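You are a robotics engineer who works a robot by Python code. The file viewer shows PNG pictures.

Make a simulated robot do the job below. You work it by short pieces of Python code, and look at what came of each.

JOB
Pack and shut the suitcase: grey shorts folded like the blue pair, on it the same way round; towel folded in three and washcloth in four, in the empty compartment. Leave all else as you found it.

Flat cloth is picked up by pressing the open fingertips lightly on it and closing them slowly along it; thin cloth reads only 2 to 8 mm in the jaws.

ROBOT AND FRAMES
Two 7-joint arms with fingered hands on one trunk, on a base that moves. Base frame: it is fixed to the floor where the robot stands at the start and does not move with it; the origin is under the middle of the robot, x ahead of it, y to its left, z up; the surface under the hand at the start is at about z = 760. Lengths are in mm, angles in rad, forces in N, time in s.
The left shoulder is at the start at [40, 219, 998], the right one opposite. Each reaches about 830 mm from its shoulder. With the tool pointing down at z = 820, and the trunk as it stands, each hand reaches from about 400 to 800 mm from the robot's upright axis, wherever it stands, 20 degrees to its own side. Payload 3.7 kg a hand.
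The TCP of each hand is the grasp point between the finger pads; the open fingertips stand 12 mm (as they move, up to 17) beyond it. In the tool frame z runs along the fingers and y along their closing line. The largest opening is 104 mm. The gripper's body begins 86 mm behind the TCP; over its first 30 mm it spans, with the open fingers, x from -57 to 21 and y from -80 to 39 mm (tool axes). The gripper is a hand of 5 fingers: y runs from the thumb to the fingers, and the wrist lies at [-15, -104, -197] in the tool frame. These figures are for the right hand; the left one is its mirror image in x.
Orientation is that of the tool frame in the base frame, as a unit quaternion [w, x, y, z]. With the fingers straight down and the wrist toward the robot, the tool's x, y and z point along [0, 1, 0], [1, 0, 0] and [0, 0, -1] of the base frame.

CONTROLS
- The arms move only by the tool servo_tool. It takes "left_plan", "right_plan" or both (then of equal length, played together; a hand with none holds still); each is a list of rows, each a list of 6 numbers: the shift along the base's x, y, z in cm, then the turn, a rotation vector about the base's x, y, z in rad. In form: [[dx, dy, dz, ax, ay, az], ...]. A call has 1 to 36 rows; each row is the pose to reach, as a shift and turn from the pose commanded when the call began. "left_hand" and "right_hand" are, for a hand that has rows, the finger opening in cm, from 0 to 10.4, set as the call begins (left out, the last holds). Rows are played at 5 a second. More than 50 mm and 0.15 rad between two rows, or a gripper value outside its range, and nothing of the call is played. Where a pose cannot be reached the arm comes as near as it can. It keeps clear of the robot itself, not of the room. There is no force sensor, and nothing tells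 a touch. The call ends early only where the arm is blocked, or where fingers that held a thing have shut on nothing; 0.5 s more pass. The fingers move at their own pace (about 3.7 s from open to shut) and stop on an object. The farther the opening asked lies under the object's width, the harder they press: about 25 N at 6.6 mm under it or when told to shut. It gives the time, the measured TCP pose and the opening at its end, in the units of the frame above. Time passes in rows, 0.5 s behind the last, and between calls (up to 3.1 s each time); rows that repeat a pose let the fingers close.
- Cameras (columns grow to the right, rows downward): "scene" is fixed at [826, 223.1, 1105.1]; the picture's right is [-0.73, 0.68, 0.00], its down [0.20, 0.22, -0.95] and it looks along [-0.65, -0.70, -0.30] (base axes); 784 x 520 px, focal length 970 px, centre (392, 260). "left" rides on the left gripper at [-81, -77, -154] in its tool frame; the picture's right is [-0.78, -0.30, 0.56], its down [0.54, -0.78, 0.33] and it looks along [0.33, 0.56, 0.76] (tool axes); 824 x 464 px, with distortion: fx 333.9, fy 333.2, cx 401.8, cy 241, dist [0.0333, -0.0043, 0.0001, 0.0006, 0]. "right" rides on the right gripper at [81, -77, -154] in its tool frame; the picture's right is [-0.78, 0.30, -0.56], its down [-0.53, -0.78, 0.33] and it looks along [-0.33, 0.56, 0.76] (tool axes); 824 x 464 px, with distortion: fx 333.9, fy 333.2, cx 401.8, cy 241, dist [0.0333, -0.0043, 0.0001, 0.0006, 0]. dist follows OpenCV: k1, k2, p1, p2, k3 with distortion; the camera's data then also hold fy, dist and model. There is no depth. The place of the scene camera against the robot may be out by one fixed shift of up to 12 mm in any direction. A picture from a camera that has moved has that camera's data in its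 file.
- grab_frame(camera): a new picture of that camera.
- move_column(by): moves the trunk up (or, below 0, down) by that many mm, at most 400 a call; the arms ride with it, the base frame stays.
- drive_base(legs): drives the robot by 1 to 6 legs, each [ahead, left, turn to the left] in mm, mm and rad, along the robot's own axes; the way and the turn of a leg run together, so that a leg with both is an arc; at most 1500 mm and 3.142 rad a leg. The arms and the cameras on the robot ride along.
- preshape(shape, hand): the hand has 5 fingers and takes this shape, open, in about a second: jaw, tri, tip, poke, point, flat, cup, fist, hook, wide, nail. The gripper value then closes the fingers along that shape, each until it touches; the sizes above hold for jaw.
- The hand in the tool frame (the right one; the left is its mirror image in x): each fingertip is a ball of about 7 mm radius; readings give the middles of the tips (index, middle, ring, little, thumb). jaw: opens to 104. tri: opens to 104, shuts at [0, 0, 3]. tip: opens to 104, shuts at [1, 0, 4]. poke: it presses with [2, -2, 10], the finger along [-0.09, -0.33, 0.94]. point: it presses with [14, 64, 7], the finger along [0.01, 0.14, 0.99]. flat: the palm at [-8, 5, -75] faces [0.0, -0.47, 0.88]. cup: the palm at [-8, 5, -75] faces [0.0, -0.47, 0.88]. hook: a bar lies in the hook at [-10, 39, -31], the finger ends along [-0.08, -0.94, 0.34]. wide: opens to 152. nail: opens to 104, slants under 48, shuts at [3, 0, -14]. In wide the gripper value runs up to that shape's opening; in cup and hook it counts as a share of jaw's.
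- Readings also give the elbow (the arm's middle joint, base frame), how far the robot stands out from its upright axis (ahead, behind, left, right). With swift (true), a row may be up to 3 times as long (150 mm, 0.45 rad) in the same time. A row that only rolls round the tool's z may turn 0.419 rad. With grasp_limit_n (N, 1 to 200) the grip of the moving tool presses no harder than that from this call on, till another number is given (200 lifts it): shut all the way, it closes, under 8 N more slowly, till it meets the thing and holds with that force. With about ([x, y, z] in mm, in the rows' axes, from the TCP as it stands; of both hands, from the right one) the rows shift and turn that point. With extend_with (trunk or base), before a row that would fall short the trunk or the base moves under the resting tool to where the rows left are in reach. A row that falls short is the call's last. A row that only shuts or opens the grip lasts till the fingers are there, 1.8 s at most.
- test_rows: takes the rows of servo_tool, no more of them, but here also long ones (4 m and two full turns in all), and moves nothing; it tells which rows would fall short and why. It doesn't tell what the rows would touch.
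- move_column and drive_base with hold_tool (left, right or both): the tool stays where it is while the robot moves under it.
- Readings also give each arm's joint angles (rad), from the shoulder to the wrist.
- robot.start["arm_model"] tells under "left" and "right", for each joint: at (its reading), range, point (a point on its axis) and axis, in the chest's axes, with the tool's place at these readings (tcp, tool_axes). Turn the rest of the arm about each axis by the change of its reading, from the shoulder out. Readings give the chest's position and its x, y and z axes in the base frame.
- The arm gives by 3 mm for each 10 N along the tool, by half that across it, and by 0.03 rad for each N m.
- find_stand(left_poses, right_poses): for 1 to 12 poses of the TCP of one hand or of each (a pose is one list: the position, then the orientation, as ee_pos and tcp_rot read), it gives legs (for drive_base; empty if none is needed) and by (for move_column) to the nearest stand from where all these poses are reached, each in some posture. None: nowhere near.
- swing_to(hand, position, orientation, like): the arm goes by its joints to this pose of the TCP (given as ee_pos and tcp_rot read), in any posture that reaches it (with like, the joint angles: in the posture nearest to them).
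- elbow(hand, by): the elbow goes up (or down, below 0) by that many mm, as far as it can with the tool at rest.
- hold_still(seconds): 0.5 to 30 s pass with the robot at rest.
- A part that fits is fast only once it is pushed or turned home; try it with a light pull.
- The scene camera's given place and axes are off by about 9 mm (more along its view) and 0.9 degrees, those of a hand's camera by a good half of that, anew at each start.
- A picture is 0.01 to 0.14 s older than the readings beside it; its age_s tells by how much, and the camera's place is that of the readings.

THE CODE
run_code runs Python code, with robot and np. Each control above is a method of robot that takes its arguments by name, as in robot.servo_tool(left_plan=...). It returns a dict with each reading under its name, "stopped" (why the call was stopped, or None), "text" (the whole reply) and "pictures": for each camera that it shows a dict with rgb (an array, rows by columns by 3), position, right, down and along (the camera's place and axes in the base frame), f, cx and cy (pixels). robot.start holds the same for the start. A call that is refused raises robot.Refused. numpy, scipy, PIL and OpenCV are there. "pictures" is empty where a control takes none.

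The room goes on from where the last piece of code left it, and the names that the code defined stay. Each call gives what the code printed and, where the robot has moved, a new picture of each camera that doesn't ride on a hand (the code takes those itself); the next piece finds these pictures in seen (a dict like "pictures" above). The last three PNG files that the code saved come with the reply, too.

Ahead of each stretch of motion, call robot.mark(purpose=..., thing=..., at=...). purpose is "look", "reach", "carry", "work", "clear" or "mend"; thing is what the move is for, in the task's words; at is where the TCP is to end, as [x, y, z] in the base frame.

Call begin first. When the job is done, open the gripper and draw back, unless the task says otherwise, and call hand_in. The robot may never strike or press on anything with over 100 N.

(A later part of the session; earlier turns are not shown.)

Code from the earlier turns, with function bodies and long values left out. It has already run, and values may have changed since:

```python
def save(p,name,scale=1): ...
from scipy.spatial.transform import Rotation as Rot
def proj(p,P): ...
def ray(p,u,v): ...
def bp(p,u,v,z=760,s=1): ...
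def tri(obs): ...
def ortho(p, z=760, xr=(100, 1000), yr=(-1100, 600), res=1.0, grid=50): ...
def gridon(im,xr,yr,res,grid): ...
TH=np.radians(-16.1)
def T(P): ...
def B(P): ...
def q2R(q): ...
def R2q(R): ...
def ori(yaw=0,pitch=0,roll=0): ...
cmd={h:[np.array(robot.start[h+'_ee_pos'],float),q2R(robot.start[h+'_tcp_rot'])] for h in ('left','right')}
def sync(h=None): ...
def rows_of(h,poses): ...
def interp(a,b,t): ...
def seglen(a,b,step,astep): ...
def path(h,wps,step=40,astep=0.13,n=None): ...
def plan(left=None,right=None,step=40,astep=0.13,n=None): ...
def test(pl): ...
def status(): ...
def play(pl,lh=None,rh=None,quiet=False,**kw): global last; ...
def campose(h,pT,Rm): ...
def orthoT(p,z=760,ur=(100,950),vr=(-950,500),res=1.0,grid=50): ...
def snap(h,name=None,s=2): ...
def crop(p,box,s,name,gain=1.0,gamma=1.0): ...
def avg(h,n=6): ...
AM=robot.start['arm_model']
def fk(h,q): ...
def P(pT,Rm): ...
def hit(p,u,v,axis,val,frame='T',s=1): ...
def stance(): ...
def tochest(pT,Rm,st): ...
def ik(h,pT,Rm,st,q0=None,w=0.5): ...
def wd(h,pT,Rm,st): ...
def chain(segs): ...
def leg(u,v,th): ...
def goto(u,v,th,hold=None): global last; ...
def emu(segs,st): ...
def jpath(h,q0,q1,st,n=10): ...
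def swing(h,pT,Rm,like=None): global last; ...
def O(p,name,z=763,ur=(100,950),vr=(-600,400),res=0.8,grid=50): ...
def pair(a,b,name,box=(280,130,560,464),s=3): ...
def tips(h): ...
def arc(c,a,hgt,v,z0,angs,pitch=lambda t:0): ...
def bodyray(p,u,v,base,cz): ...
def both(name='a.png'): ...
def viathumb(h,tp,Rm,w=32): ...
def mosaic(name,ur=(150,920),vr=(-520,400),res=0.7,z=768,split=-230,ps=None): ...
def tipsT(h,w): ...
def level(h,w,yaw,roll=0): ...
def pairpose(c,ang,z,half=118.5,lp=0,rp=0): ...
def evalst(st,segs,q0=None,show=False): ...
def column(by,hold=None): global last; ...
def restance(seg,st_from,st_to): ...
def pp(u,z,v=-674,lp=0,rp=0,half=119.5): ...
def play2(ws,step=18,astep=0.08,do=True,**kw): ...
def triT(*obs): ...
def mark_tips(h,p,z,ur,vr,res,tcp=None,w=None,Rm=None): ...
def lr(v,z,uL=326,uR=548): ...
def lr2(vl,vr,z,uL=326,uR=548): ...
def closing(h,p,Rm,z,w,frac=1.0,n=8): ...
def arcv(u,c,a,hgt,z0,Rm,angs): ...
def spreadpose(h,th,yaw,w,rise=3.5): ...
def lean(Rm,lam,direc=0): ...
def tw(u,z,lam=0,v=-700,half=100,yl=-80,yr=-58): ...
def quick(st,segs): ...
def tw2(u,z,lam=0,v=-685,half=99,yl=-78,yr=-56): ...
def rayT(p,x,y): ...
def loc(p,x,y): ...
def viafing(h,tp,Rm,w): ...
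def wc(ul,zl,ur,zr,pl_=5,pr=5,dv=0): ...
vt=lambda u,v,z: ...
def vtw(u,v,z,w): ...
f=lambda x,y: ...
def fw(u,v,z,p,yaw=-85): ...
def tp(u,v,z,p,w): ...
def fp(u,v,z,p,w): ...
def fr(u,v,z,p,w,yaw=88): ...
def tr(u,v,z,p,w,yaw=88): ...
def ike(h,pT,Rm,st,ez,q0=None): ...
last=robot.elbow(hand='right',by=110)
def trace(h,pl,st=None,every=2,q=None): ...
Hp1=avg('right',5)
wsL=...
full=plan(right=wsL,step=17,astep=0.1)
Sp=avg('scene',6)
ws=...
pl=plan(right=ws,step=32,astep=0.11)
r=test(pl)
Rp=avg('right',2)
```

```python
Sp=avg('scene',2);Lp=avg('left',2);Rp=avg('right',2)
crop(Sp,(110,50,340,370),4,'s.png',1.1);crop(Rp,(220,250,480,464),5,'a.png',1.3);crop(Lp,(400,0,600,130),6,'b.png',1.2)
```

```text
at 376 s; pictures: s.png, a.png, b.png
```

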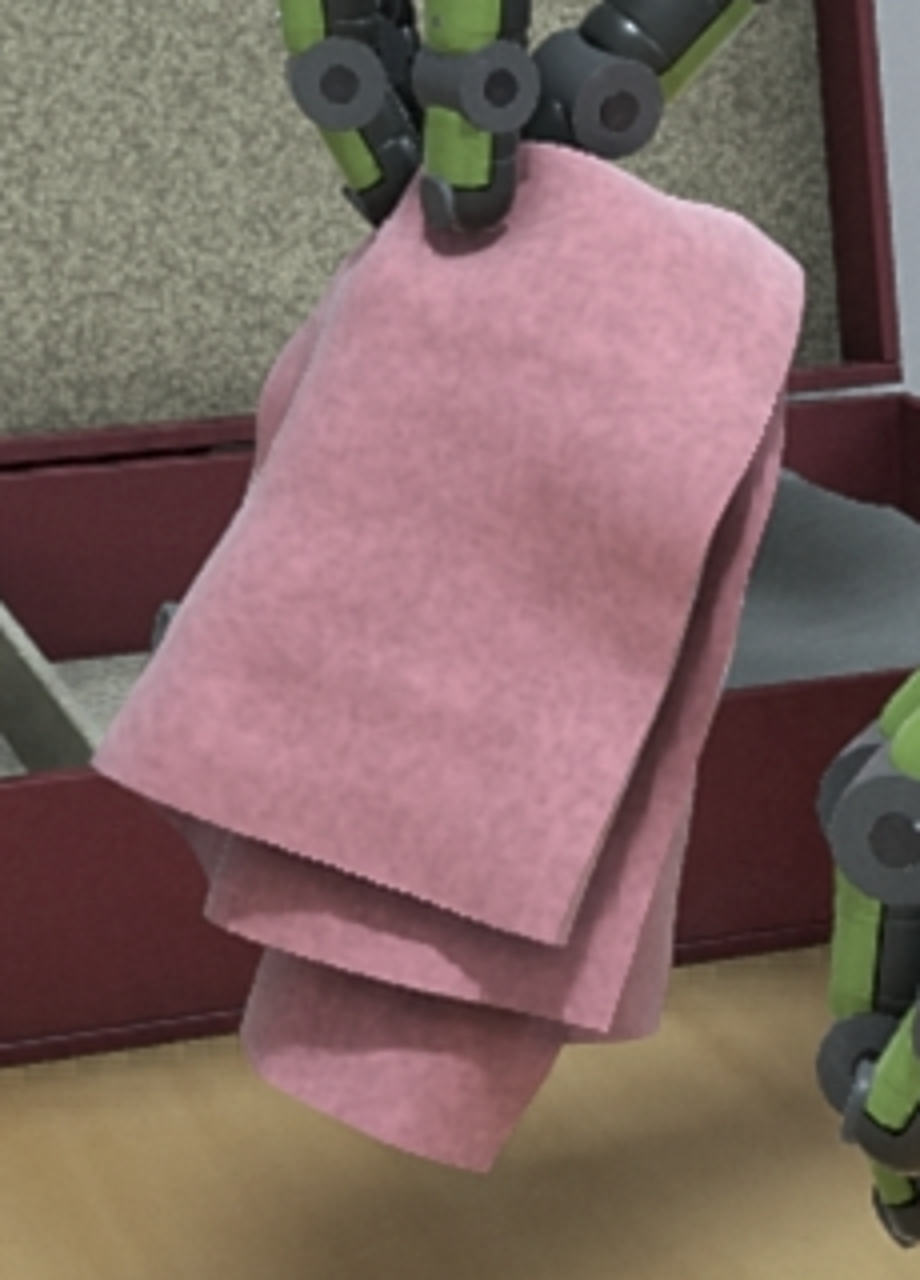

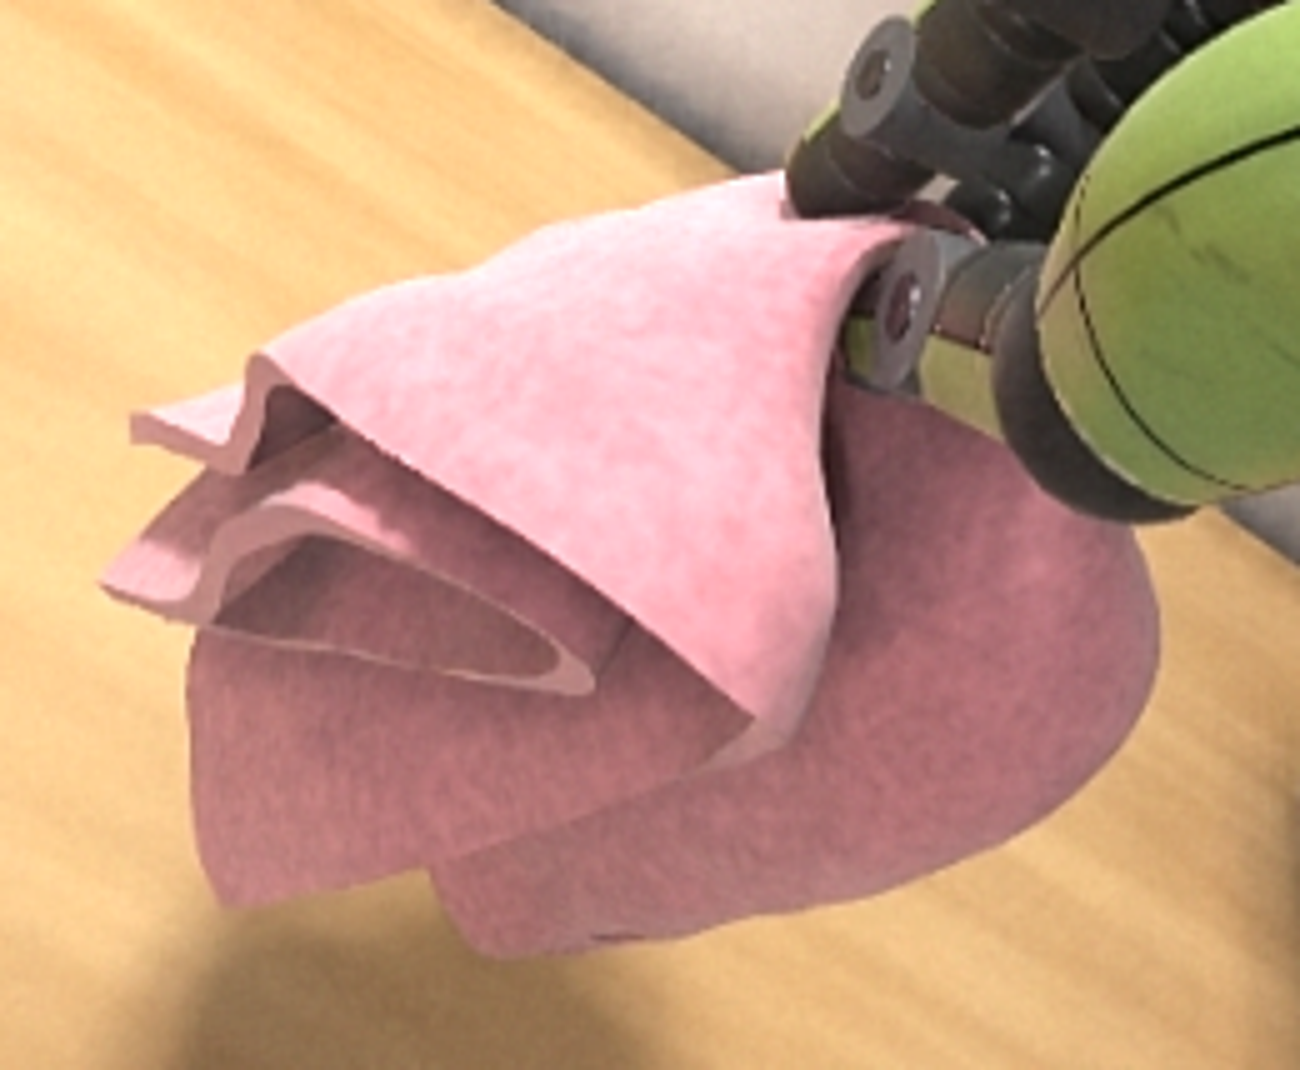

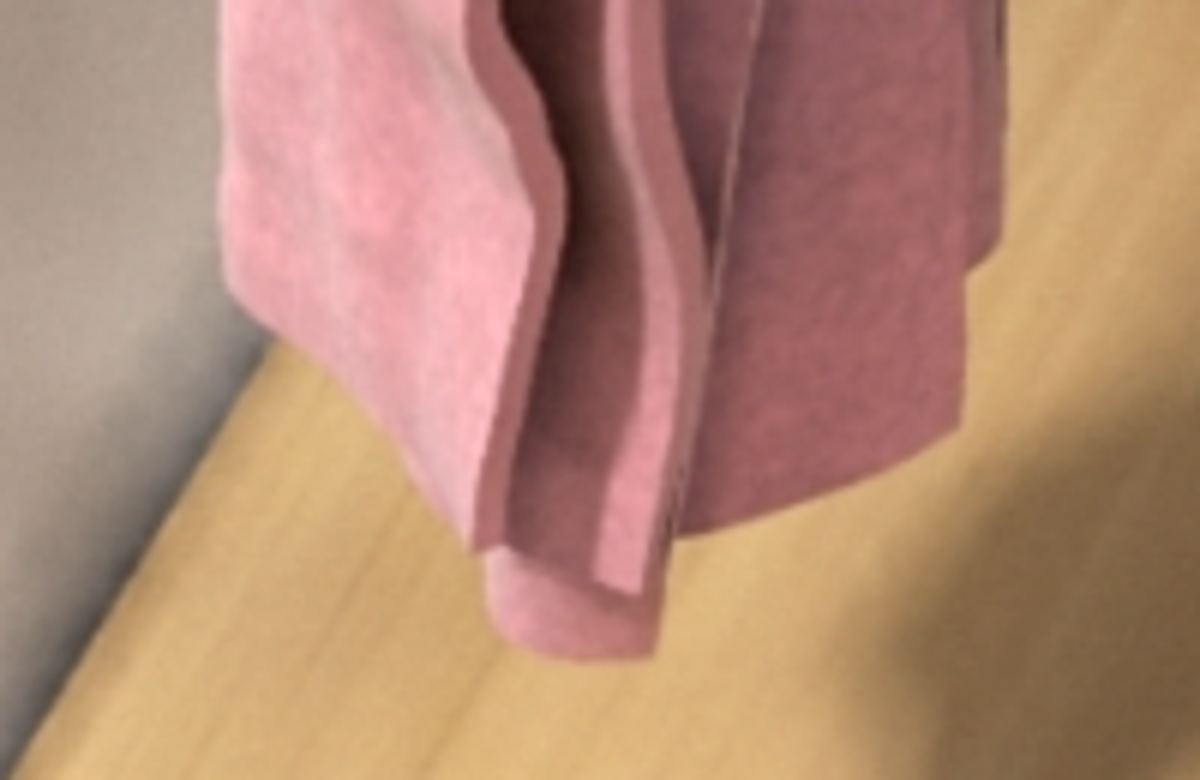

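```python
S=lambda x,y:(Sp,110+x/4-12,50+y/4-11);Lz=lambda x,y:(Lp,400+x/6,y/6);Rz=lambda x,y:(Rp,220+x/5,250+y/5)
for nm,obs in dict(L4=[Lz(960,425),Rz(225,908),S(660,1035)],L1=[Lz(487,550),Rz(135,428),S(565,943)],L2=[Lz(620,590),Rz(105,590),S(608,1030)],F1=[Lz(228,285),S(95,765)],foldopen=[Rz(775,735),S(790,330)],lowbend=[Lz(500,620),S(250,1050)],L3=[Lz(655,655),S(488,1170)]).items():
    X,r=triT(*obs);print(nm,X.round(),np.round(r).tolist(), triT(*obs[:2])[0].round())
print(tips('right').round())
```

```text
L4 [ 539. -139.  887.] [[6.0, -10.0], [-8.0, -2.0], [-5.0, 4.0]] [ 550. -149.  870.]
L1 [570. -90. 922.] [[4.0, -10.0], [-10.0, -2.0], [-6.0, 4.0]] [584. -97. 907.]
L2 [ 561. -100.  904.] [[7.0, -10.0], [-9.0, -4.0], [-6.0, 4.0]] [ 574. -107.  887.]
F1 [ 625. -121.  945.] [[-4.0, -7.0], [4.0, 9.0]] [ 625. -121.  945.]
foldopen [ 508. -152. 1007.] [[-11.0, 10.0], [-8.0, -7.0]] [ 508. -152. 1007.]
lowbend [ 604. -111.  895.] [[-7.0, -12.0], [10.0, 16.0]] [ 604. -111.  895.]
L3 [ 574. -104.  882.] [[-1.0, -2.0], [2.0, 3.0]] [ 574. -104.  882.]
[[ 562. -142. 1027.]
 [ 569. -164. 1027.]
 [ 562. -178. 1029.]
 [ 560. -193. 1041.]
 [ 551. -157. 1023.]]
at 376 s; pictures: none, as the robot has not moved
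```

```python
print(triT(Lz(1000,240),Rz(490,955)),triT(Lz(960,425),Rz(225,908)),triT(Lz(690,540),Rz(195,640)))
Rl=ori(60,0,-65)   # tool z heading = yaw-90
print(T(Rl[:,2]).round(2),T(Rl[:,1]).round(2),T(Rl[:,0]).round(2))
segs=[dict(left=([500,-100,925],Rl)),dict(left=([560,-135,900],Rl))]
evalst(stance(),segs,show=True)
```

```text
(array([ 564.9, -194.7,  862.5]), [array([ 2.7, -0.3]), array([ 0.6, -3. ])]) (array([ 550.2, -148.8,  869.9]), [array([ 2.7, -0.2]), array([ 0.9, -3.1])]) (array([ 577.3, -124.5,  878.9]), [array([1.7, 0. ]), array([ 0.6, -1.9])])
[ 0.8 -0.5 -0.4] [0.5 0.9 0. ] [-0.4  0.2 -0.9]
left [0.42, 0.33, -0.82, 2.45, -0.5, -1.78, 2.1] e 0.0 elb [225.4 110.4 797.5] wd 245
left [0.49, 0.24, -0.84, 2.18, -0.49, -1.62, 2.18] e 0.0 elb [245.5  84.8 801.4] wd 319
at 376 s; pictures: none, as the robot has not moved
```

```python
RlA=ori(75,0,-62);print(T(RlA[:,2]).round(2),T(RlA[:,1]).round(2),T(RlA[:,0]).round(2))
wl=[([540,0,945],ori(15,8,-30)),([548,-118,935],RlA)]
wr=[([645,-160,1045],ori(-50,25))]
pl=plan(left=wl,right=wr,step=28,astep=0.13);_=trace('left',pl,every=3);_=trace('right',pl,every=6);r=test(pl)
evalst(stance(),[dict(left=([650,-145,905],RlA))],q0={'left':[1.3,0.5,-1.7,1.8,0,-1.5,2.0]},show=True)
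```

```text
[ 0.8 -0.2 -0.5] [0.3 1.  0. ] [-0.5  0.1 -0.9]
0 [1.26, 1.31, -1.1, 1.96, 1.57, -0.92, 0.07] 0.0 elb [ 183.  325. 1048.] tcp [531.  74. 932.]
3 [1.24, 1.29, -1.1, 2.09, 1.26, -0.9, 0.72] 0.0 elb [ 188.  323. 1045.] tcp [535.  44. 937.]
6 [1.22, 1.21, -1.08, 2.2, 0.97, -1.07, 1.34] 0.0 elb [ 211.  313. 1034.] tcp [538.  14. 942.]
9 [1.16, 1.05, -1.07, 2.31, 0.63, -1.35, 1.9] 0.0 elb [ 250.  289. 1009.] tcp [541. -22. 943.]
12 [1.09, 0.76, -1.15, 2.35, 0.25, -1.75, 2.31] 0.0 elb [306. 228. 965.] tcp [544. -63. 940.]
15 [0.7, 0.25, -0.9, 2.22, -0.45, -2.0, 2.13] 0.0 elb [297.  84. 839.] tcp [ 547. -104.  936.]
16 [0.63, 0.11, -0.89, 2.14, -0.64, -2.0, 2.14] 0.0 elb [285.  41. 822.] tcp [ 548. -118.  935.]
0 [2.01, 0.21, -1.71, 1.85, 0.89, -1.48, 1.7] 0.0 elb [ 373. -462. 1203.] tcp [ 565. -151. 1031.]
6 [2.01, 0.02, -1.74, 1.57, 0.96, -1.69, 1.8] 0.0 elb [ 376. -403. 1203.] tcp [ 595. -154. 1036.]
12 [1.98, -0.19, -1.77, 1.15, 1.02, -1.84, 1.81] 0.0 elb [ 372. -337. 1189.] tcp [ 625. -158. 1041.]
16 [1.93, -0.38, -1.82, 0.7, 1.02, -1.88, 1.73] 0.0 elb [ 358. -278. 1166.] tcp [ 645. -160. 1045.]
every row is in reach
left fingertips at the last pose, as now bent (base frame): [[522.0, -232.0, 938.0], [515.0, -228.0, 923.0], [505.0, -222.0, 910.0], [490.0, -211.0, 904.0], [473.0, -305.0, 934.0]]
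right fingertips at the last pose, as now bent (base frame): [[582.0, -332.0, 1042.0], [565.0, -345.0, 1042.0], [549.0, -344.0, 1044.0], [534.0, -347.0, 1057.0], [566.0, -327.0, 1038.0]]
left [1.11, 0.24, -1.3, 1.71, -0.09, -1.86, 2.73] e 0.0 elb [369.1  79.3 934.4] wd 431
at 376 s; pictures: scene
```

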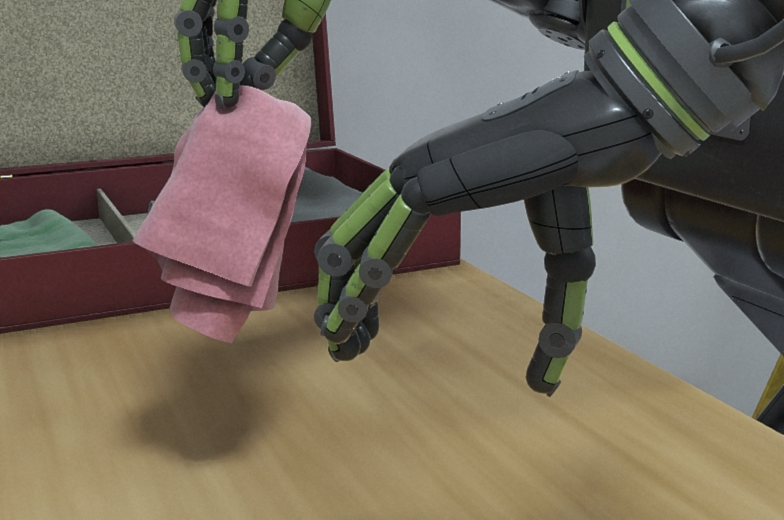

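```python
status()
```

```text
left T [530.   83.2 930.3] err [ 0.2 -0.8  0.6] ang 0.000 w 72.8 q [1.27, 1.32, -1.09, 1.95, 1.64, -0.95, -0.1] elb [ 185.2  328.3 1050. ]
right T [ 559.6 -150.1 1029.9] err [-0.4 -0.1 -0.1] ang 0.005 w 0.0 q [2.02, 0.26, -1.7, 1.92, 0.88, -1.45, 1.69] elb [ 373.8 -473.7 1201.9]
t 373.0 stopped None base [-8.8, -204.1, -0.28] chest [-3.2, -199.8, 1069.8]
at 376 s; pictures: none, as the robot has not moved
```

```python
print(TH, AM['left']['range'],AM['right']['range'])
Lp=avg('left');Rp=avg('right');Sp=avg('scene')
both('a.png');save(Sp,'s.png',1.8)
```

```text
-0.28099800957108706 [[-1.15192, 2.96706], [-0.40143, 2.56563], [-2.56563, 2.56563], [0.03491, 2.51327], [-2.86234, 2.86234], [-2.00713, 2.00713], [-3.00197, 3.00197]] [[-1.15192, 2.96706], [-0.40143, 2.56563], [-2.56563, 2.56563], [0.03491, 2.51327], [-2.86234, 2.86234], [-2.00713, 2.00713], [-3.00197, 3.00197]]
at 376 s; pictures: a.png, s.png
```

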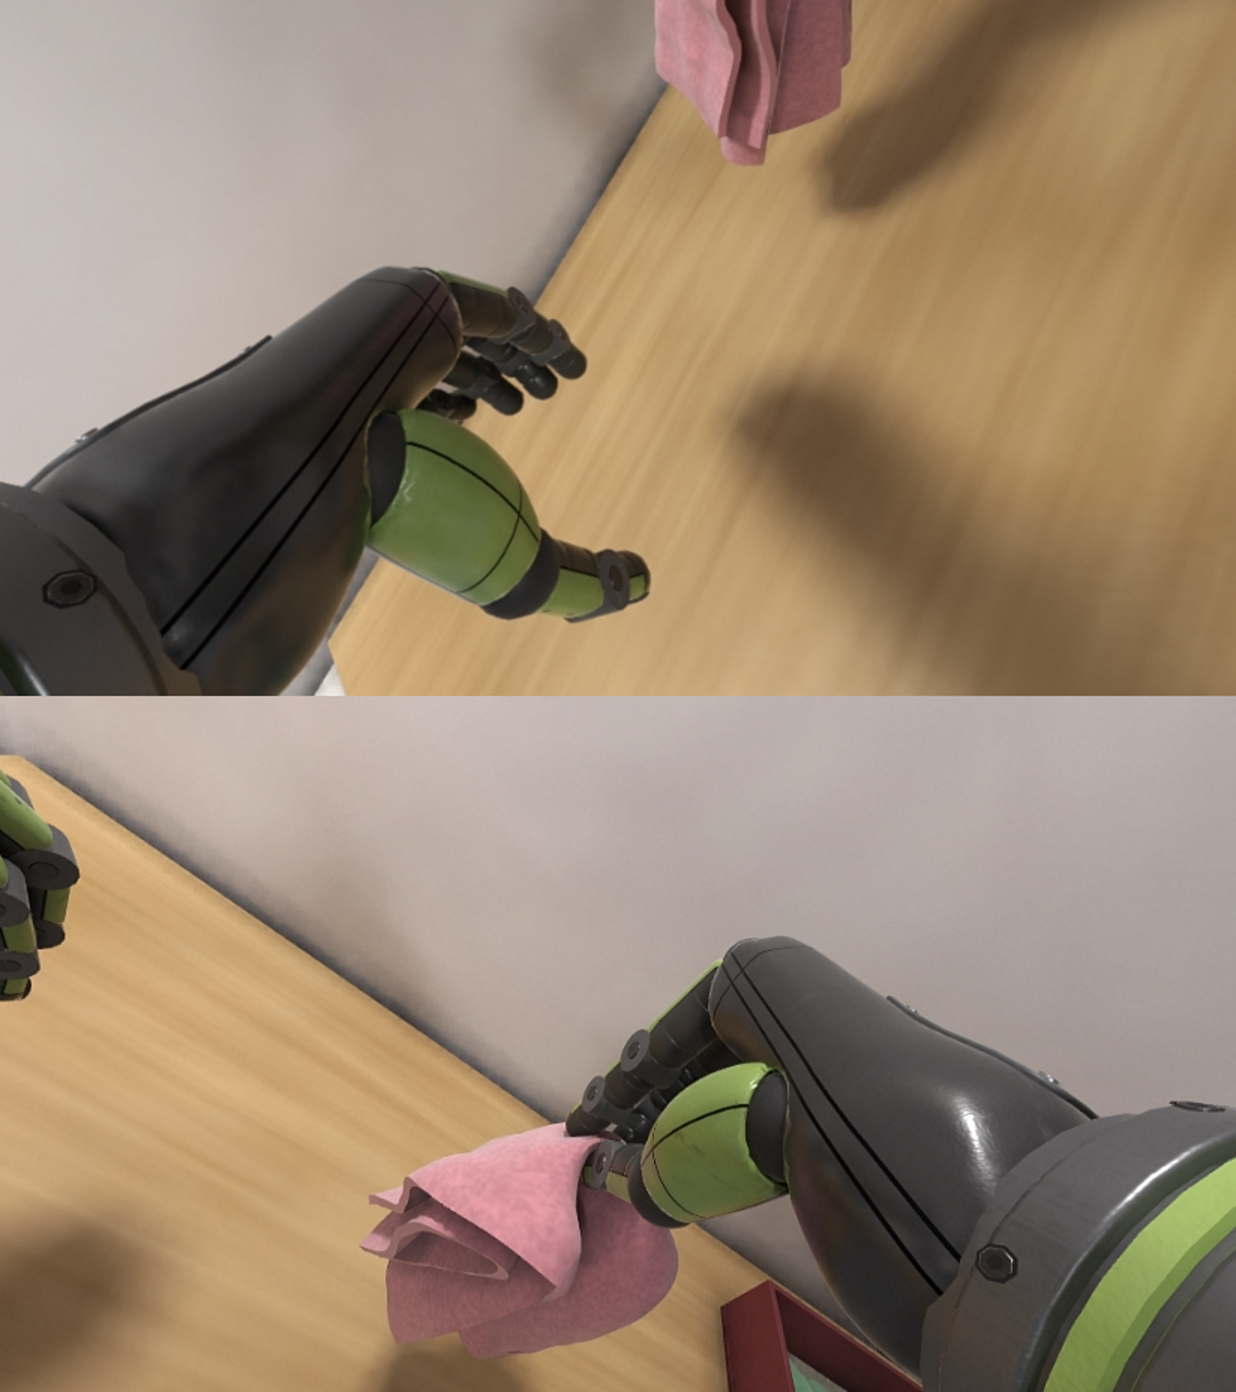

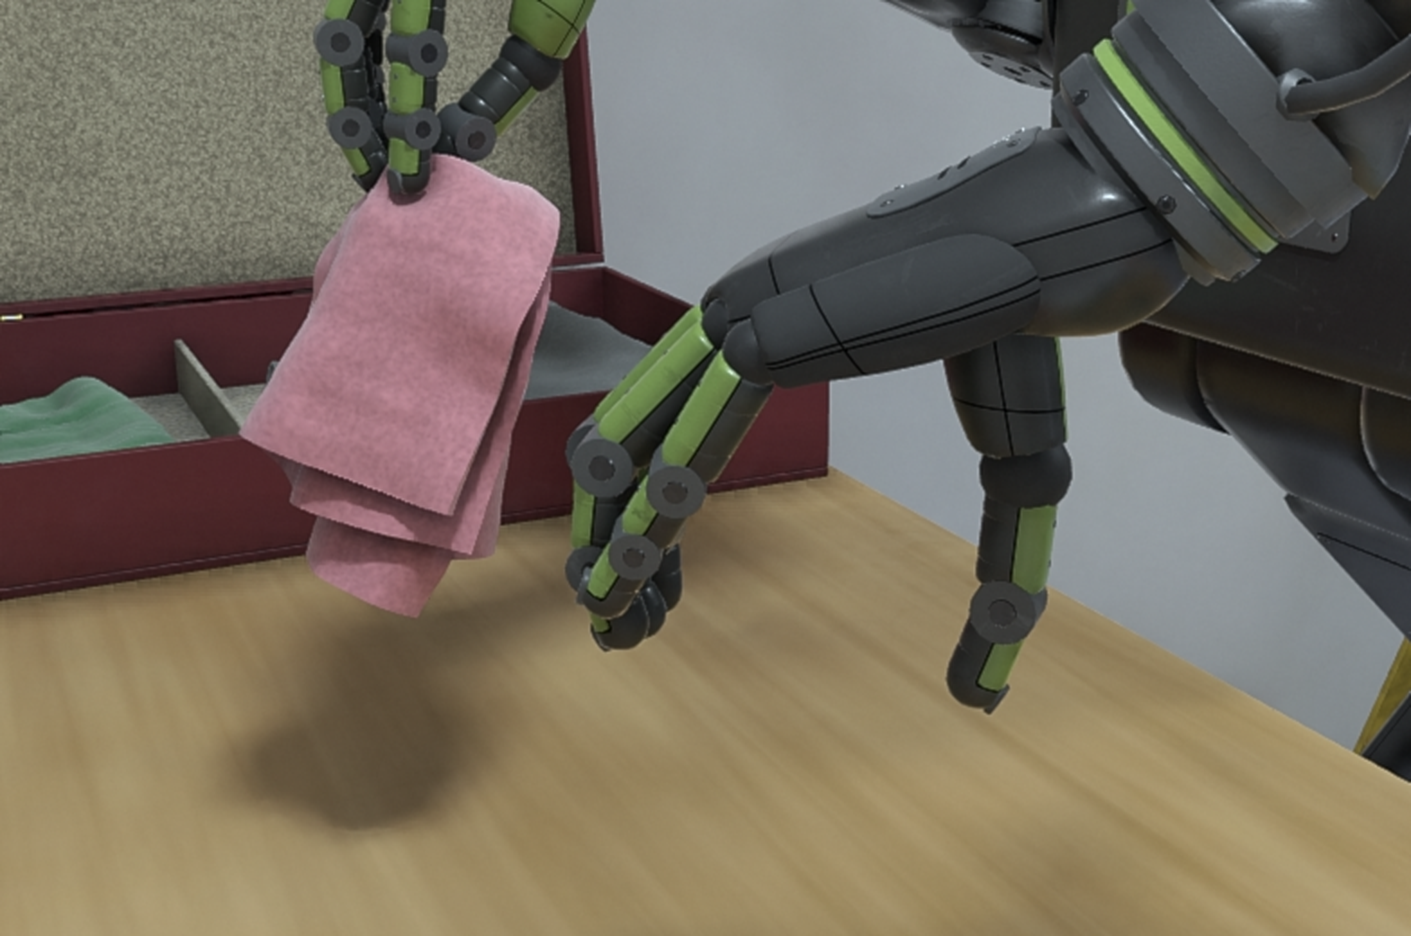

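```python
crop(Lp,(410,0,600,130),7,'a.png',1.2)
crop(Rp,(220,260,480,460),5.5,'b.png',1.2)
crop(Sp,(110,60,340,360),4,'c.png',1.1)
for nm,P in dict(L4=(545,-145,878),L1=(575,-92,917),L2=(565,-102,900),F2=(565,-195,863)).items():
    print(nm,((proj(Lp,B(P))-[410,0])*7).round(),((proj(Rp,B(P))-[220,260])*5.5).round(),((proj(Sp,B(P))+[12,11]-[110,60])*4).round())
print(T(Lp['position']),T(Rp['position']))
```

```text
L4 [1081.  456.] [237. 930.] [ 594. 1052.]
L1 [511. 600.] [114. 400.] [504. 950.]
L2 [690. 633.] [ 89. 565.] [ 553. 1026.]
F2 [1115.  273.] [546. 978.] [ 399. 1061.]
[ 399.6   86.  1069. ] [ 417.7  -80.9 1137.5]
at 376 s; pictures: a.png, b.png, c.png
```

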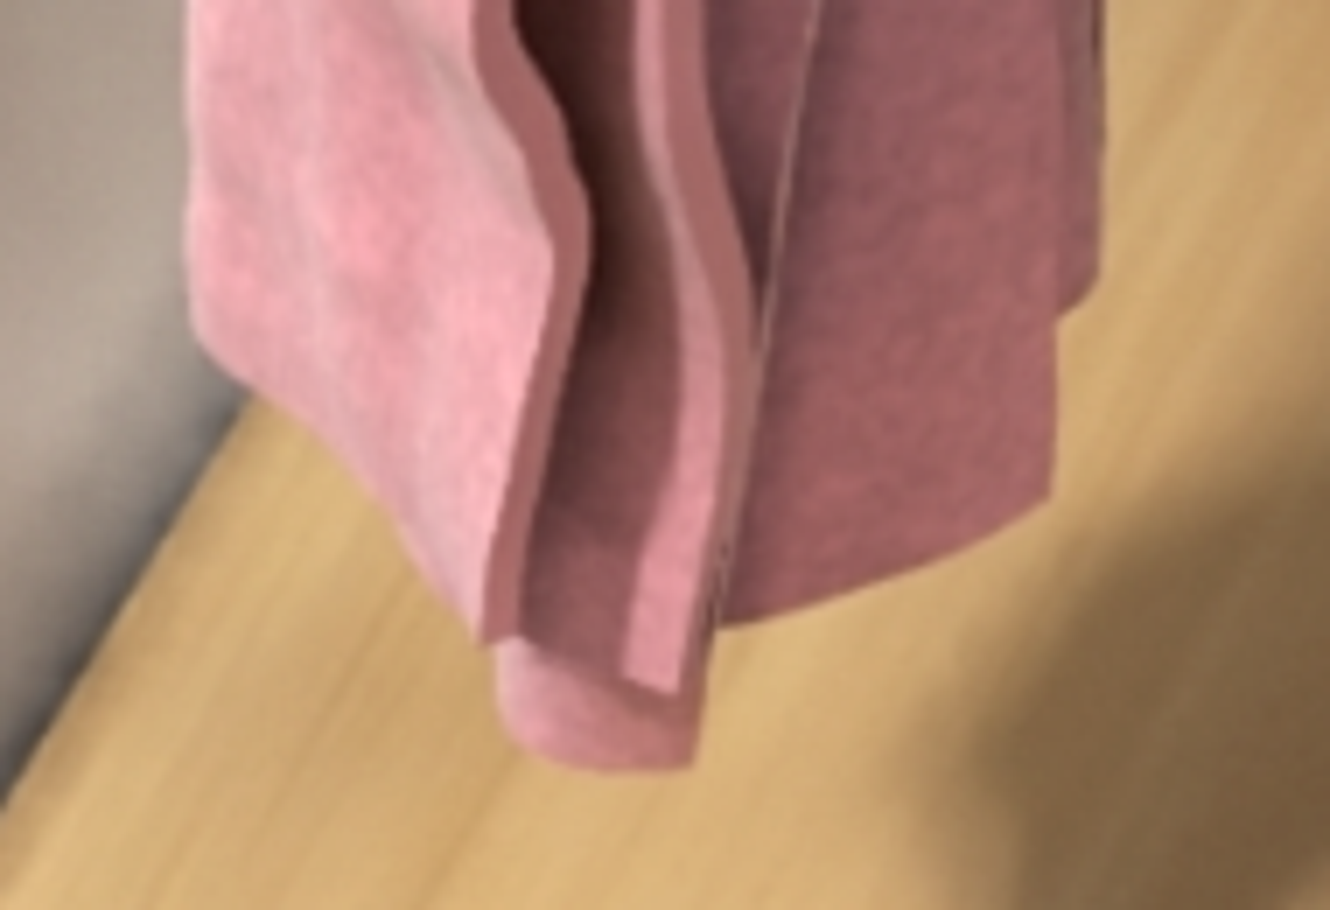

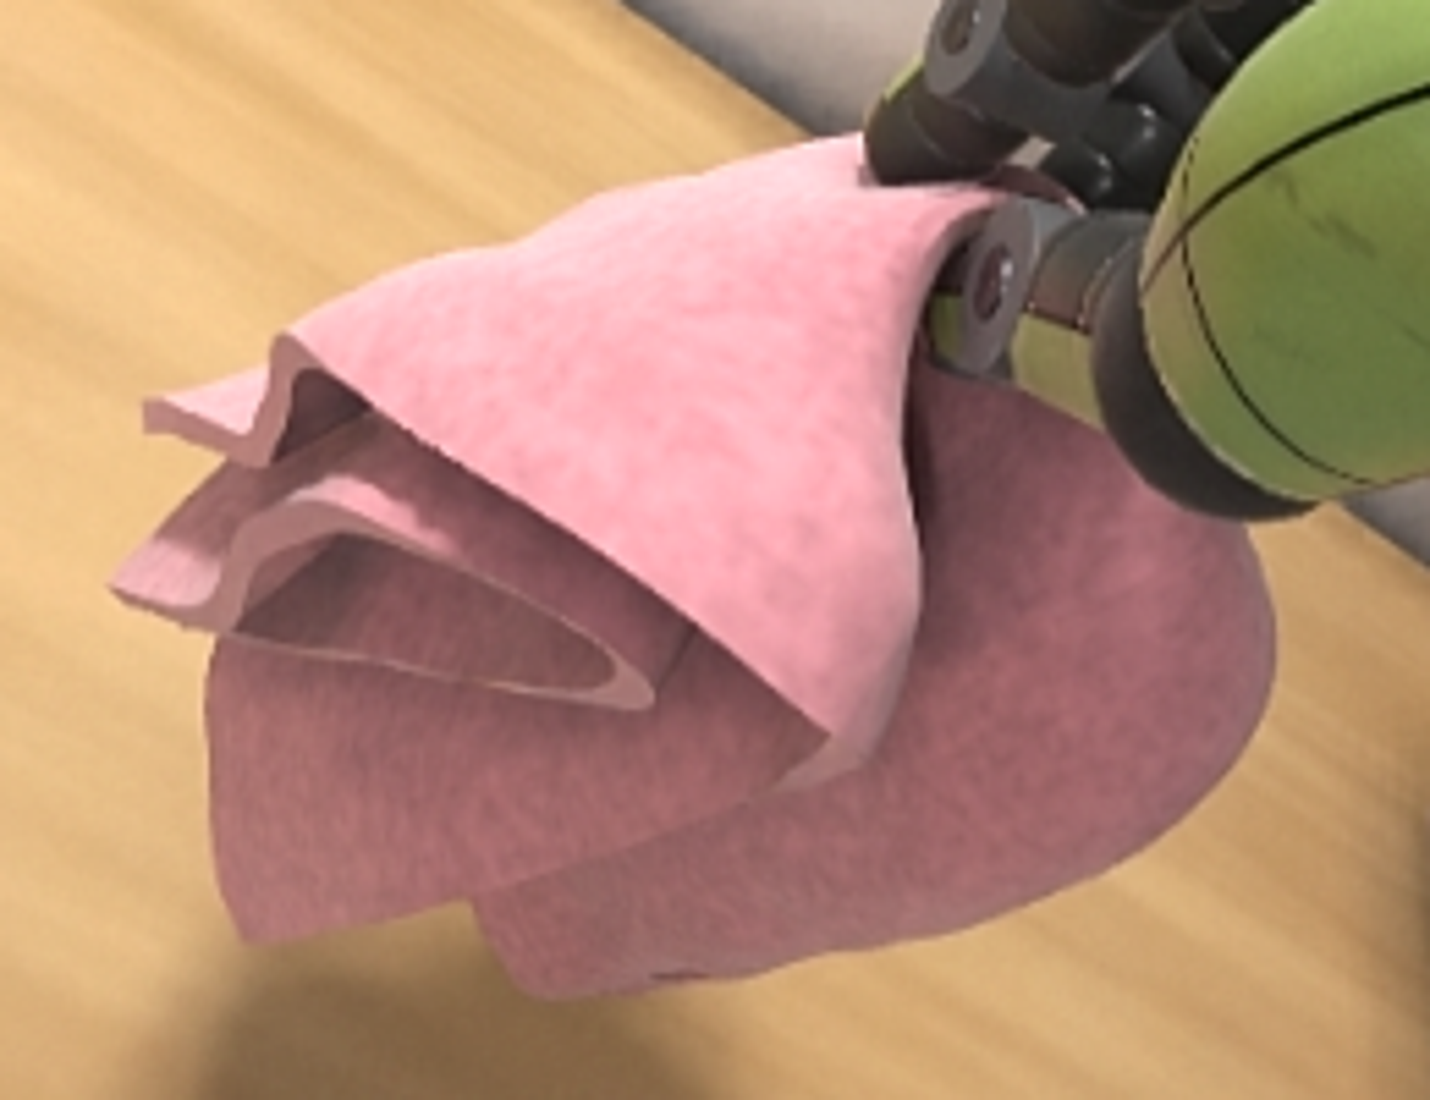

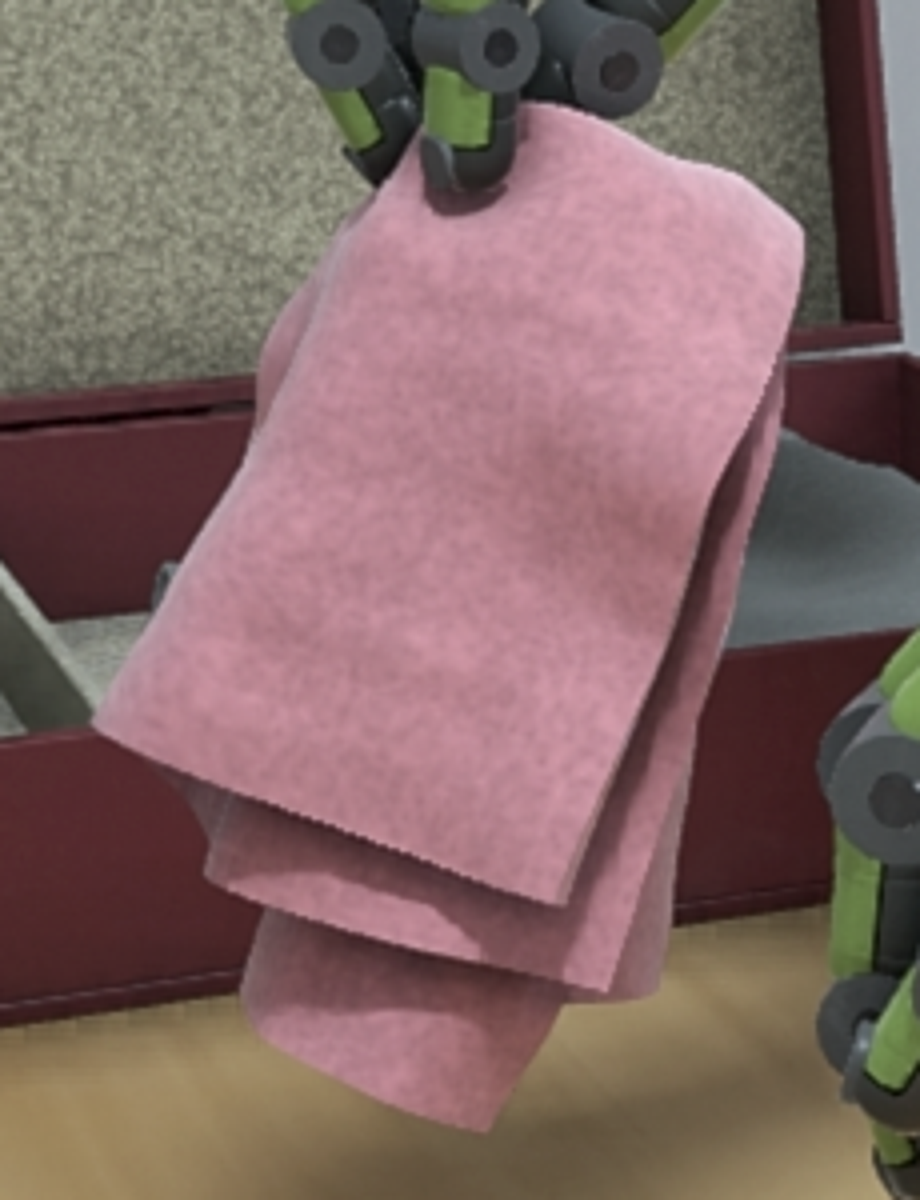

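```python
fl=lambda x,y:(Lp,410+x/7,y/7)
fr=lambda x,y:(Rp,220+x/5.5,260+y/5.5)
fs=lambda x,y:(Sp,110+x/4-12,60+y/4-11)
for nm,o in dict(L1=(fl(500,640),fr(145,412),fs(565,905)),L2=(fl(650,685),fr(112,588),fs(610,992)),L4=(fl(1052,497),fr(248,943),fs(660,995))).items():
    print(nm,[ (np.round(a[0],1).tolist(),np.round(a[1],1)) for a in (triT(*o[:2]),triT(o[0],o[2]),triT(o[1],o[2]))])
print('L3',triT(fl(690,768),fs(490,1130)))
def curve(A,Bp,fa,fb):
    Bp=np.array(Bp,float);pts=np.vstack([np.linspace(a,b,20) for a,b in zip(Bp,Bp[1:])])
    for a in A:
        best=min(((triT(fa(*a),fb(*b)),b) for b in pts),key=lambda t:np.max(np.abs(t[0][1])))
        print(a,best[0][0].round(),np.round(best[0][1],1),best[1].round())
print('L4 bottom');curve([(1052,497),(950,555),(850,592),(720,630)],[(248,943),(215,850),(207,700),(215,630)],fl,fr)
print('L4 side');curve([(1052,400),(1055,250),(1058,100),(1055,5)],[(248,943),(470,895),(640,845),(780,790),(830,740)],fl,fr)
print('L3 side');curve([(715,630),(765,330),(790,150),(815,5)],[(112,588),(230,632),(400,670),(650,705)],fl,fr)
print('F2 lobe');curve([(1095,280),(1100,150),(1100,5)],[(470,900),(530,995),(750,975),(1000,915),(1200,800)],fl,fr)
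```

```text
L1 [([583.0, -96.5, 907.8], array([[ 0.8,  0.1],
       [ 0.3, -0.9]])), ([567.7, -80.8, 924.3], array([[-1.4, -2.6],
       [ 1.8,  3.1]])), ([567.2, -94.1, 923.9], array([[-4.4,  2.9],
       [-4.4, -2.7]]))]
L2 [([573.8, -106.3, 888.8], array([[ 3.7,  0. ],
       [ 1.3, -4.2]])), ([559.7, -87.5, 908.3], array([[-0.7, -1.3],
       [ 0.9,  1.5]])), ([557.5, -104.0, 905.2], array([[-4.2,  2.8],
       [-4.1, -2.3]]))]
L4 [([550.3, -148.9, 869.6], array([[ 2.4, -0.1],
       [ 0.8, -2.8]])), ([538.1, -126.8, 891.0], array([[-1.2, -2.5],
       [ 1.7,  2.6]])), ([536.2, -142.8, 888.8], array([[-3.8,  3.1],
       [-3.6, -1.9]]))]
L3 (array([ 574.4, -102.7,  882.2]), [array([-1.3, -2.4]), array([2.1, 3.1])])
L4 bottom
(1052, 497) [ 550. -145.  873.] [[ 0.  0.]
 [-0.  0.]] [236. 909.]
(950, 555) [ 558. -136.  875.] [[ 0.1  0. ]
 [ 0.  -0.1]] [213. 818.]
(850, 592) [ 566. -130.  878.] [[ 0.3  0. ]
 [ 0.1 -0.3]] [209. 732.]
(720, 630) [ 578. -123.  881.] [[ 1.3  0. ]
 [ 0.4 -1.4]] [215. 630.]
L4 side
(1052, 400) [ 558. -164.  871.] [[ 0.1  0. ]
 [ 0.  -0.1]] [377. 915.]
(1055, 250) [ 553. -165.  889.] [[ 0.1  0. ]
 [-0.  -0. ]] [435. 903.]
(1058, 100) [ 548. -166.  906.] [[ 0.1  0. ]
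 [-0.  -0. ]] [488. 890.]
(1055, 5) [ 546. -166.  916.] [[ 0.2  0. ]
 [ 0.  -0.2]] [524. 879.]
L3 side
(715, 630) [ 568. -109.  893.] [[ 0.  0.]
 [-0. -0.]] [131. 595.]
(765, 330) [ 545. -105.  932.] [[ 0.  0.]
 [-0.  0.]] [137. 597.]
(790, 150) [ 533. -101.  951.] [[ 0.  0.]
 [-0.  0.]] [118. 590.]
(815, 5) [ 526. -101.  962.] [[ 0.  0.]
 [-0.  0.]] [124. 593.]
F2 lobe
(1095, 280) [ 561. -185.  870.] [[ 0.1  0. ]
 [-0.  -0. ]] [505. 955.]
(1100, 150) [ 585. -234.  853.] [[-0.   0. ]
 [-0.   0.1]] [750. 975.]
(1100, 5) [ 539. -161.  918.] [[-0.1  0. ]
 [-0.1  0.1]] [476. 910.]
at 376 s; pictures: none, as the robot has not moved
```

```python
st=stance();print(st)
rgL=np.array(AM['left']['range'])
def marg(q): return np.minimum(q-rgL[:,0],rgL[:,1]-q).min()
def Rz(a): return Rot.from_euler('z',a,degrees=True).as_matrix()
off=np.array([545,-145,880.])-np.array([560,-150,1030.])
def walk(h,wps,st,q=None,p0=None):
    q=np.array(q if q is not None else last[h+'_joint angles'])
    a=p0 or tuple(cmd[h]);mm=9;ez=1e9;em=0
    for p,Rm in wps:
        b=(B(p),Rm)
        for s in np.linspace(0,1,7)[1:]:
            pp,RR=interp(a,b,s);q,e,pts=ik(h,T(pp),RR,st,q);mm=min(mm,marg(q));ez=min(ez,pts[3][2]);em=max(em,e)
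        a=b
    return q,mm,em,pts[3],ez
for psi in (-50,-70,-90):
  for P in ((560,-150,1100),(600,-250,1100),(540,-250,1130),(600,-150,1130),(620,-60,1130)):
    P=np.array(P,float);C=P+Rz(psi)@off;hd=43+psi
    d=np.array([np.cos(np.radians(hd)),np.sin(np.radians(hd)),0])
    qr,mr,er,elr,_=walk('right',[(P,ori(5+psi,25))],st)
    RL=ori(hd+90,0,-88)
    ql,ml,el,ell,ez=walk('left',[(C-70*d+[0,0,15],RL),(C+25*d+[0,0,15],RL)],st)
    print(psi,P,'R',qr.round(2).tolist(),round(mr,2),round(er,1),elr.round(),'| L',ql.round(2).tolist(),round(ml,2),round(el,1),ell.round(),round(ez))
```

```text
(np.float64(48.145064182428484), np.float64(-198.53539431262587), np.float64(0.057181736336948494), 1069.8)
-50 [ 560. -150. 1100.] R [2.19, -0.26, -1.79, 1.15, 1.29, -2.0, 1.91] 0.01 0.0 [ 335. -315. 1242.] | L [0.49, -0.04, -0.87, 1.9, -1.14, -1.61, 2.48] 0.01 8.1 [247.  -5. 796.] 773
-50 [ 600. -250. 1100.] R [2.11, 0.05, -1.74, 1.38, 1.11, -1.99, 1.84] 0.02 0.0 [ 362. -410. 1231.] | L [0.65, -0.29, -0.91, 1.45, -1.18, -1.61, 2.64] 0.07 0.0 [277. -85. 839.] 787
-50 [ 540. -250. 1130.] R [2.32, 0.07, -1.8, 1.55, 1.36, -2.0, 1.96] 0.01 0.0 [ 324. -417. 1283.] | L [0.46, -0.39, -0.88, 1.68, -1.38, -1.58, 2.44] 0.01 14.9 [ 226. -113.  818.] 766
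-50 [ 600. -150. 1130.] R [2.13, -0.32, -1.72, 0.88, 1.1, -1.97, 1.68] 0.04 0.0 [ 339. -298. 1225.] | L [0.67, -0.02, -0.87, 1.8, -0.99, -1.66, 2.5] 0.03 0.0 [295.   2. 830.] 803
-50 [ 620.  -60. 1130.] R [2.05, -0.39, -1.57, 0.82, 0.92, -1.88, 1.67] 0.01 49.1 [ 341. -276. 1202.] | L [0.71, 0.27, -0.83, 1.92, -0.76, -1.63, 2.57] 0.06 0.0 [300.  93. 844.] 822
-70 [ 560. -150. 1100.] R [2.28, -0.39, -2.05, 0.93, 1.61, -2.0, 2.02] 0.01 22.6 [ 311. -278. 1250.] | L [0.45, 0.17, -0.82, 2.09, -0.8, -1.35, 2.44] 0.01 1.9 [237.  62. 792.] 778
-70 [ 600. -250. 1100.] R [2.21, -0.21, -2.08, 0.99, 1.47, -2.0, 1.94] 0.01 0.0 [ 338. -332. 1247.] | L [0.53, -0.15, -0.83, 1.72, -0.96, -1.27, 2.48] 0.12 0.0 [257. -39. 808.] 776
-70 [ 540. -250. 1130.] R [2.43, -0.18, -2.12, 1.23, 1.71, -2.0, 2.05] 0.01 0.0 [ 296. -342. 1299.] | L [0.44, -0.19, -0.88, 1.94, -1.03, -1.38, 2.32] 0.01 12.1 [231. -53. 797.] 770
-70 [ 600. -150. 1130.] R [2.2, -0.39, -1.95, 0.74, 1.38, -2.0, 1.84] 0.01 33.0 [ 323. -277. 1233.] | L [0.58, 0.13, -0.76, 2.0, -0.7, -1.33, 2.4] 0.07 0.0 [272.  51. 813.] 791
-70 [ 620.  -60. 1130.] R [2.06, -0.39, -1.6, 0.79, 1.01, -2.0, 1.88] 0.01 89.6 [ 340. -276. 1204.] | L [0.58, 0.4, -0.65, 2.05, -0.48, -1.23, 2.46] 0.12 0.0 [264. 136. 831.] 825
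-90 [ 560. -150. 1100.] R [2.33, -0.39, -2.19, 0.89, 1.89, -2.0, 2.21] 0.01 63.8 [ 304. -279. 1259.] | L [0.3, 0.18, -0.52, 2.17, -0.34, -0.92, 2.08] 0.07 0.0 [196.  69. 775.] 773
-90 [ 600. -250. 1100.] R [2.24, -0.39, -2.48, 0.71, 1.89, -2.0, 1.98] 0.01 21.5 [ 323. -283. 1237.] | L [0.43, -0.08, -0.64, 1.86, -0.56, -0.89, 2.16] 0.23 0.0 [235. -14. 791.] 769
-90 [ 540. -250. 1130.] R [2.47, -0.39, -2.51, 0.96, 2.1, -2.0, 2.05] 0.01 14.4 [ 278. -283. 1288.] | L [0.5, 0.04, -0.84, 2.08, -0.57, -1.18, 2.26] 0.03 0.0 [252.  21. 798.] 782
-90 [ 600. -150. 1130.] R [2.27, -0.39, -2.15, 0.73, 1.71, -2.0, 2.06] 0.01 76.3 [ 314. -279. 1246.] | L [0.49, 0.22, -0.55, 2.06, -0.26, -0.97, 2.13] 0.17 0.0 [249.  81. 803.] 798
-90 [ 620.  -60. 1130.] R [2.15, -0.39, -1.8, 0.73, 1.38, -2.0, 2.13] 0.01 129.4 [ 329. -276. 1223.] | L [0.43, 0.34, -0.3, 2.04, 0.05, -0.83, 1.94] 0.25 0.0 [231. 123. 804.] 804
at 376 s; pictures: none, as the robot has not moved
```

```python
import time
t0=time.time()
def walk(h,wps,st,q=None,p0=None,n=5):
    q=np.array(q if q is not None else last[h+'_joint angles'])
    a=p0 or tuple(cmd[h]);mm=9;ez=1e9;em=0
    for p,Rm in wps:
        b=(B(p),Rm)
        for s in np.linspace(0,1,n+1)[1:]:
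            pp,RR=interp(a,b,s);q,e,pts=ik(h,T(pp),RR,st,q);mm=min(mm,marg(q));ez=min(ez,pts[3][2]);em=max(em,e)
        a=b
    return q,marg(q),em,pts[3],ez
st2=(st[0],st[1],st[2],1200)
up=np.array([0,0,130.])
for psi in (-65,-85):
  for P in ((600,-280,1130),(620,-330,1130),(660,-280,1130),(600,-330,1160),(660,-350,1160)):
    P=np.array(P,float);C=P+Rz(psi)@off;hd=43+psi
    d=np.array([np.cos(np.radians(hd)),np.sin(np.radians(hd)),0])
    qr,mr,er,elr,_=walk('right',[(P,ori(5+psi,30))],st2,p0=(cmd['right'][0]+up,cmd['right'][1]))
    RL=ori(hd+90,0,-82)
    ql,ml,el,ell,ez=walk('left',[(C-70*d+[0,0,15],RL),(C+25*d+[0,0,15],RL)],st2,p0=(cmd['left'][0]+up,cmd['left'][1]))
    print(psi,P,'R',qr.round(2).tolist(),round(mr,2),round(er,1),elr.round(),'| L',ql.round(2).tolist(),round(ml,2),round(el,1),ell.round(),round(ez))
print(time.time()-t0)
```

```text
-65 [ 600. -280. 1130.] R [2.03, -0.06, -2.05, 1.35, 1.25, -2.0, 2.19] 0.01 0.0 [ 374. -379. 1334.] | L [0.43, -0.26, -0.85, 1.44, -1.17, -1.25, 2.66] 0.14 0.0 [224. -74. 930.] 895
-65 [ 620. -330. 1130.] R [1.98, 0.09, -2.0, 1.41, 1.11, -2.0, 2.12] 0.01 0.0 [ 382. -426. 1321.] | L [0.56, -0.38, -0.88, 1.16, -1.16, -1.27, 2.79] 0.02 0.0 [ 252. -110.  963.] 900
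-65 [ 660. -280. 1130.] R [1.86, -0.1, -1.9, 1.03, 0.95, -1.98, 1.94] 0.03 0.0 [ 391. -366. 1283.] | L [0.57, -0.31, -0.75, 1.2, -1.14, -1.14, 2.74] 0.1 0.0 [261. -86. 957.] 900
-65 [ 600. -330. 1160.] R [2.1, 0.1, -2.03, 1.48, 1.22, -2.0, 2.14] 0.01 0.0 [ 366. -428. 1354.] | L [0.57, -0.35, -0.94, 1.3, -1.1, -1.37, 2.69] 0.05 0.0 [ 255. -103.  961.] 907
-65 [ 660. -350. 1160.] R [1.94, 0.12, -1.9, 1.23, 0.95, -1.97, 1.91] 0.04 0.0 [ 386. -433. 1309.] | L [0.85, -0.39, -1.05, 0.94, -0.87, -1.36, 2.91] 0.01 0.0 [ 310. -114. 1020.] 918
-85 [ 600. -280. 1130.] R [2.06, -0.33, -2.39, 0.91, 1.68, -2.0, 2.18] 0.01 0.0 [ 356. -300. 1326.] | L [0.26, -0.25, -0.6, 1.63, -0.91, -0.74, 2.26] 0.16 0.0 [181. -66. 910.] 885
-85 [ 620. -330. 1130.] R [2.02, -0.17, -2.31, 0.98, 1.51, -2.0, 2.17] 0.01 0.0 [ 372. -347. 1325.] | L [0.4, -0.31, -0.68, 1.41, -1.01, -0.79, 2.45] 0.1 0.0 [217. -85. 931.] 894
-85 [ 660. -280. 1130.] R [1.79, -0.39, -2.18, 0.39, 1.2, -2.0, 1.85] 0.01 7.0 [ 370. -279. 1252.] | L [0.39, -0.33, -0.44, 1.4, -0.91, -0.6, 2.23] 0.07 0.0 [218. -89. 933.] 895
-85 [ 600. -330. 1160.] R [2.14, -0.16, -2.33, 1.09, 1.61, -2.0, 2.19] 0.01 0.0 [ 356. -350. 1358.] | L [0.44, -0.24, -0.8, 1.54, -0.9, -0.95, 2.41] 0.16 0.0 [230. -68. 931.] 897
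-85 [ 660. -350. 1160.] R [1.94, -0.17, -2.21, 0.71, 1.29, -2.0, 1.92] 0.01 0.0 [ 381. -345. 1302.] | L [0.6, -0.33, -0.71, 1.23, -0.92, -0.84, 2.51] 0.07 0.0 [268. -93. 965.] 915
6.560268878936768
at 376 s; pictures: none, as the robot has not moved
```

```python
def dvec(a): return np.array([np.cos(np.radians(a)),np.sin(np.radians(a)),0])
for psi,P,pit in ((-55,(610,-220,1130),33),(-55,(620,-250,1120),33),(-50,(620,-220,1110),30)):
    P=np.array(P,float);C=P+Rz(psi)@off;hd=43+psi-8;d=dvec(hd)
    RL=ori(hd+90,0,-86)
    qr,mr,er,elr,_=walk('right',[(P,ori(5+psi,pit))],st2,p0=(cmd['right'][0]+up,cmd['right'][1]))
    ql,ml,el,ell,ez=walk('left',[((490,-50,1030),interp((cmd['left'][0],cmd['left'][1]),(cmd['left'][0],RL),0.6)[1]),(C-70*d+[0,0,25],RL),(C+25*d+[0,0,25],RL)],st2,p0=(cmd['left'][0]+up,cmd['left'][1]))
    print(psi,P,C.round(),'R',qr.round(2).tolist(),round(mr,2),round(er,1),elr.round(),'| L',ql.round(2).tolist(),round(ml,2),round(el,1),ell.round(),round(ez))
    emu([dict(right=(P,ori(5+psi,pit)),left=(C-70*d+[0,0,25],RL)),dict(right=(P,ori(5+psi,pit)),left=(C+25*d+[0,0,25],RL))],st2)
```

```text
-55 [ 610. -220. 1130.] [ 605. -205.  980.] R [1.95, -0.15, -1.95, 1.29, 1.05, -2.0, 2.08] 0.01 0.0 [ 379. -349. 1310.] | L [0.47, -0.07, -0.89, 1.57, -1.08, -1.3, 2.73] 0.27 0.0 [240. -16. 924.] 897
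(np.float64(48.145064182428484), np.float64(-198.53539431262587), np.float64(0.057181736336948494), 1200) ['every row is in reach']
-55 [ 620. -250. 1120.] [ 615. -235.  970.] R [1.91, -0.06, -1.93, 1.36, 0.97, -2.0, 2.07] 0.01 0.0 [ 387. -378. 1300.] | L [0.51, -0.15, -0.91, 1.42, -1.11, -1.29, 2.8] 0.2 0.0 [249. -41. 934.] 899
(np.float64(48.145064182428484), np.float64(-198.53539431262587), np.float64(0.057181736336948494), 1200) ['every row is in reach']
-50 [ 620. -220. 1110.] [ 614. -205.  960.] R [1.87, -0.08, -1.87, 1.34, 0.93, -1.96, 2.03] 0.05 0.0 [ 390. -371. 1289.] | L [0.5, -0.11, -0.91, 1.42, -1.13, -1.36, 2.84] 0.17 0.0 [249. -29. 931.] 900
(np.float64(48.145064182428484), np.float64(-198.53539431262587), np.float64(0.057181736336948494), 1200) ['every row is in reach']
at 376 s; pictures: scene
```

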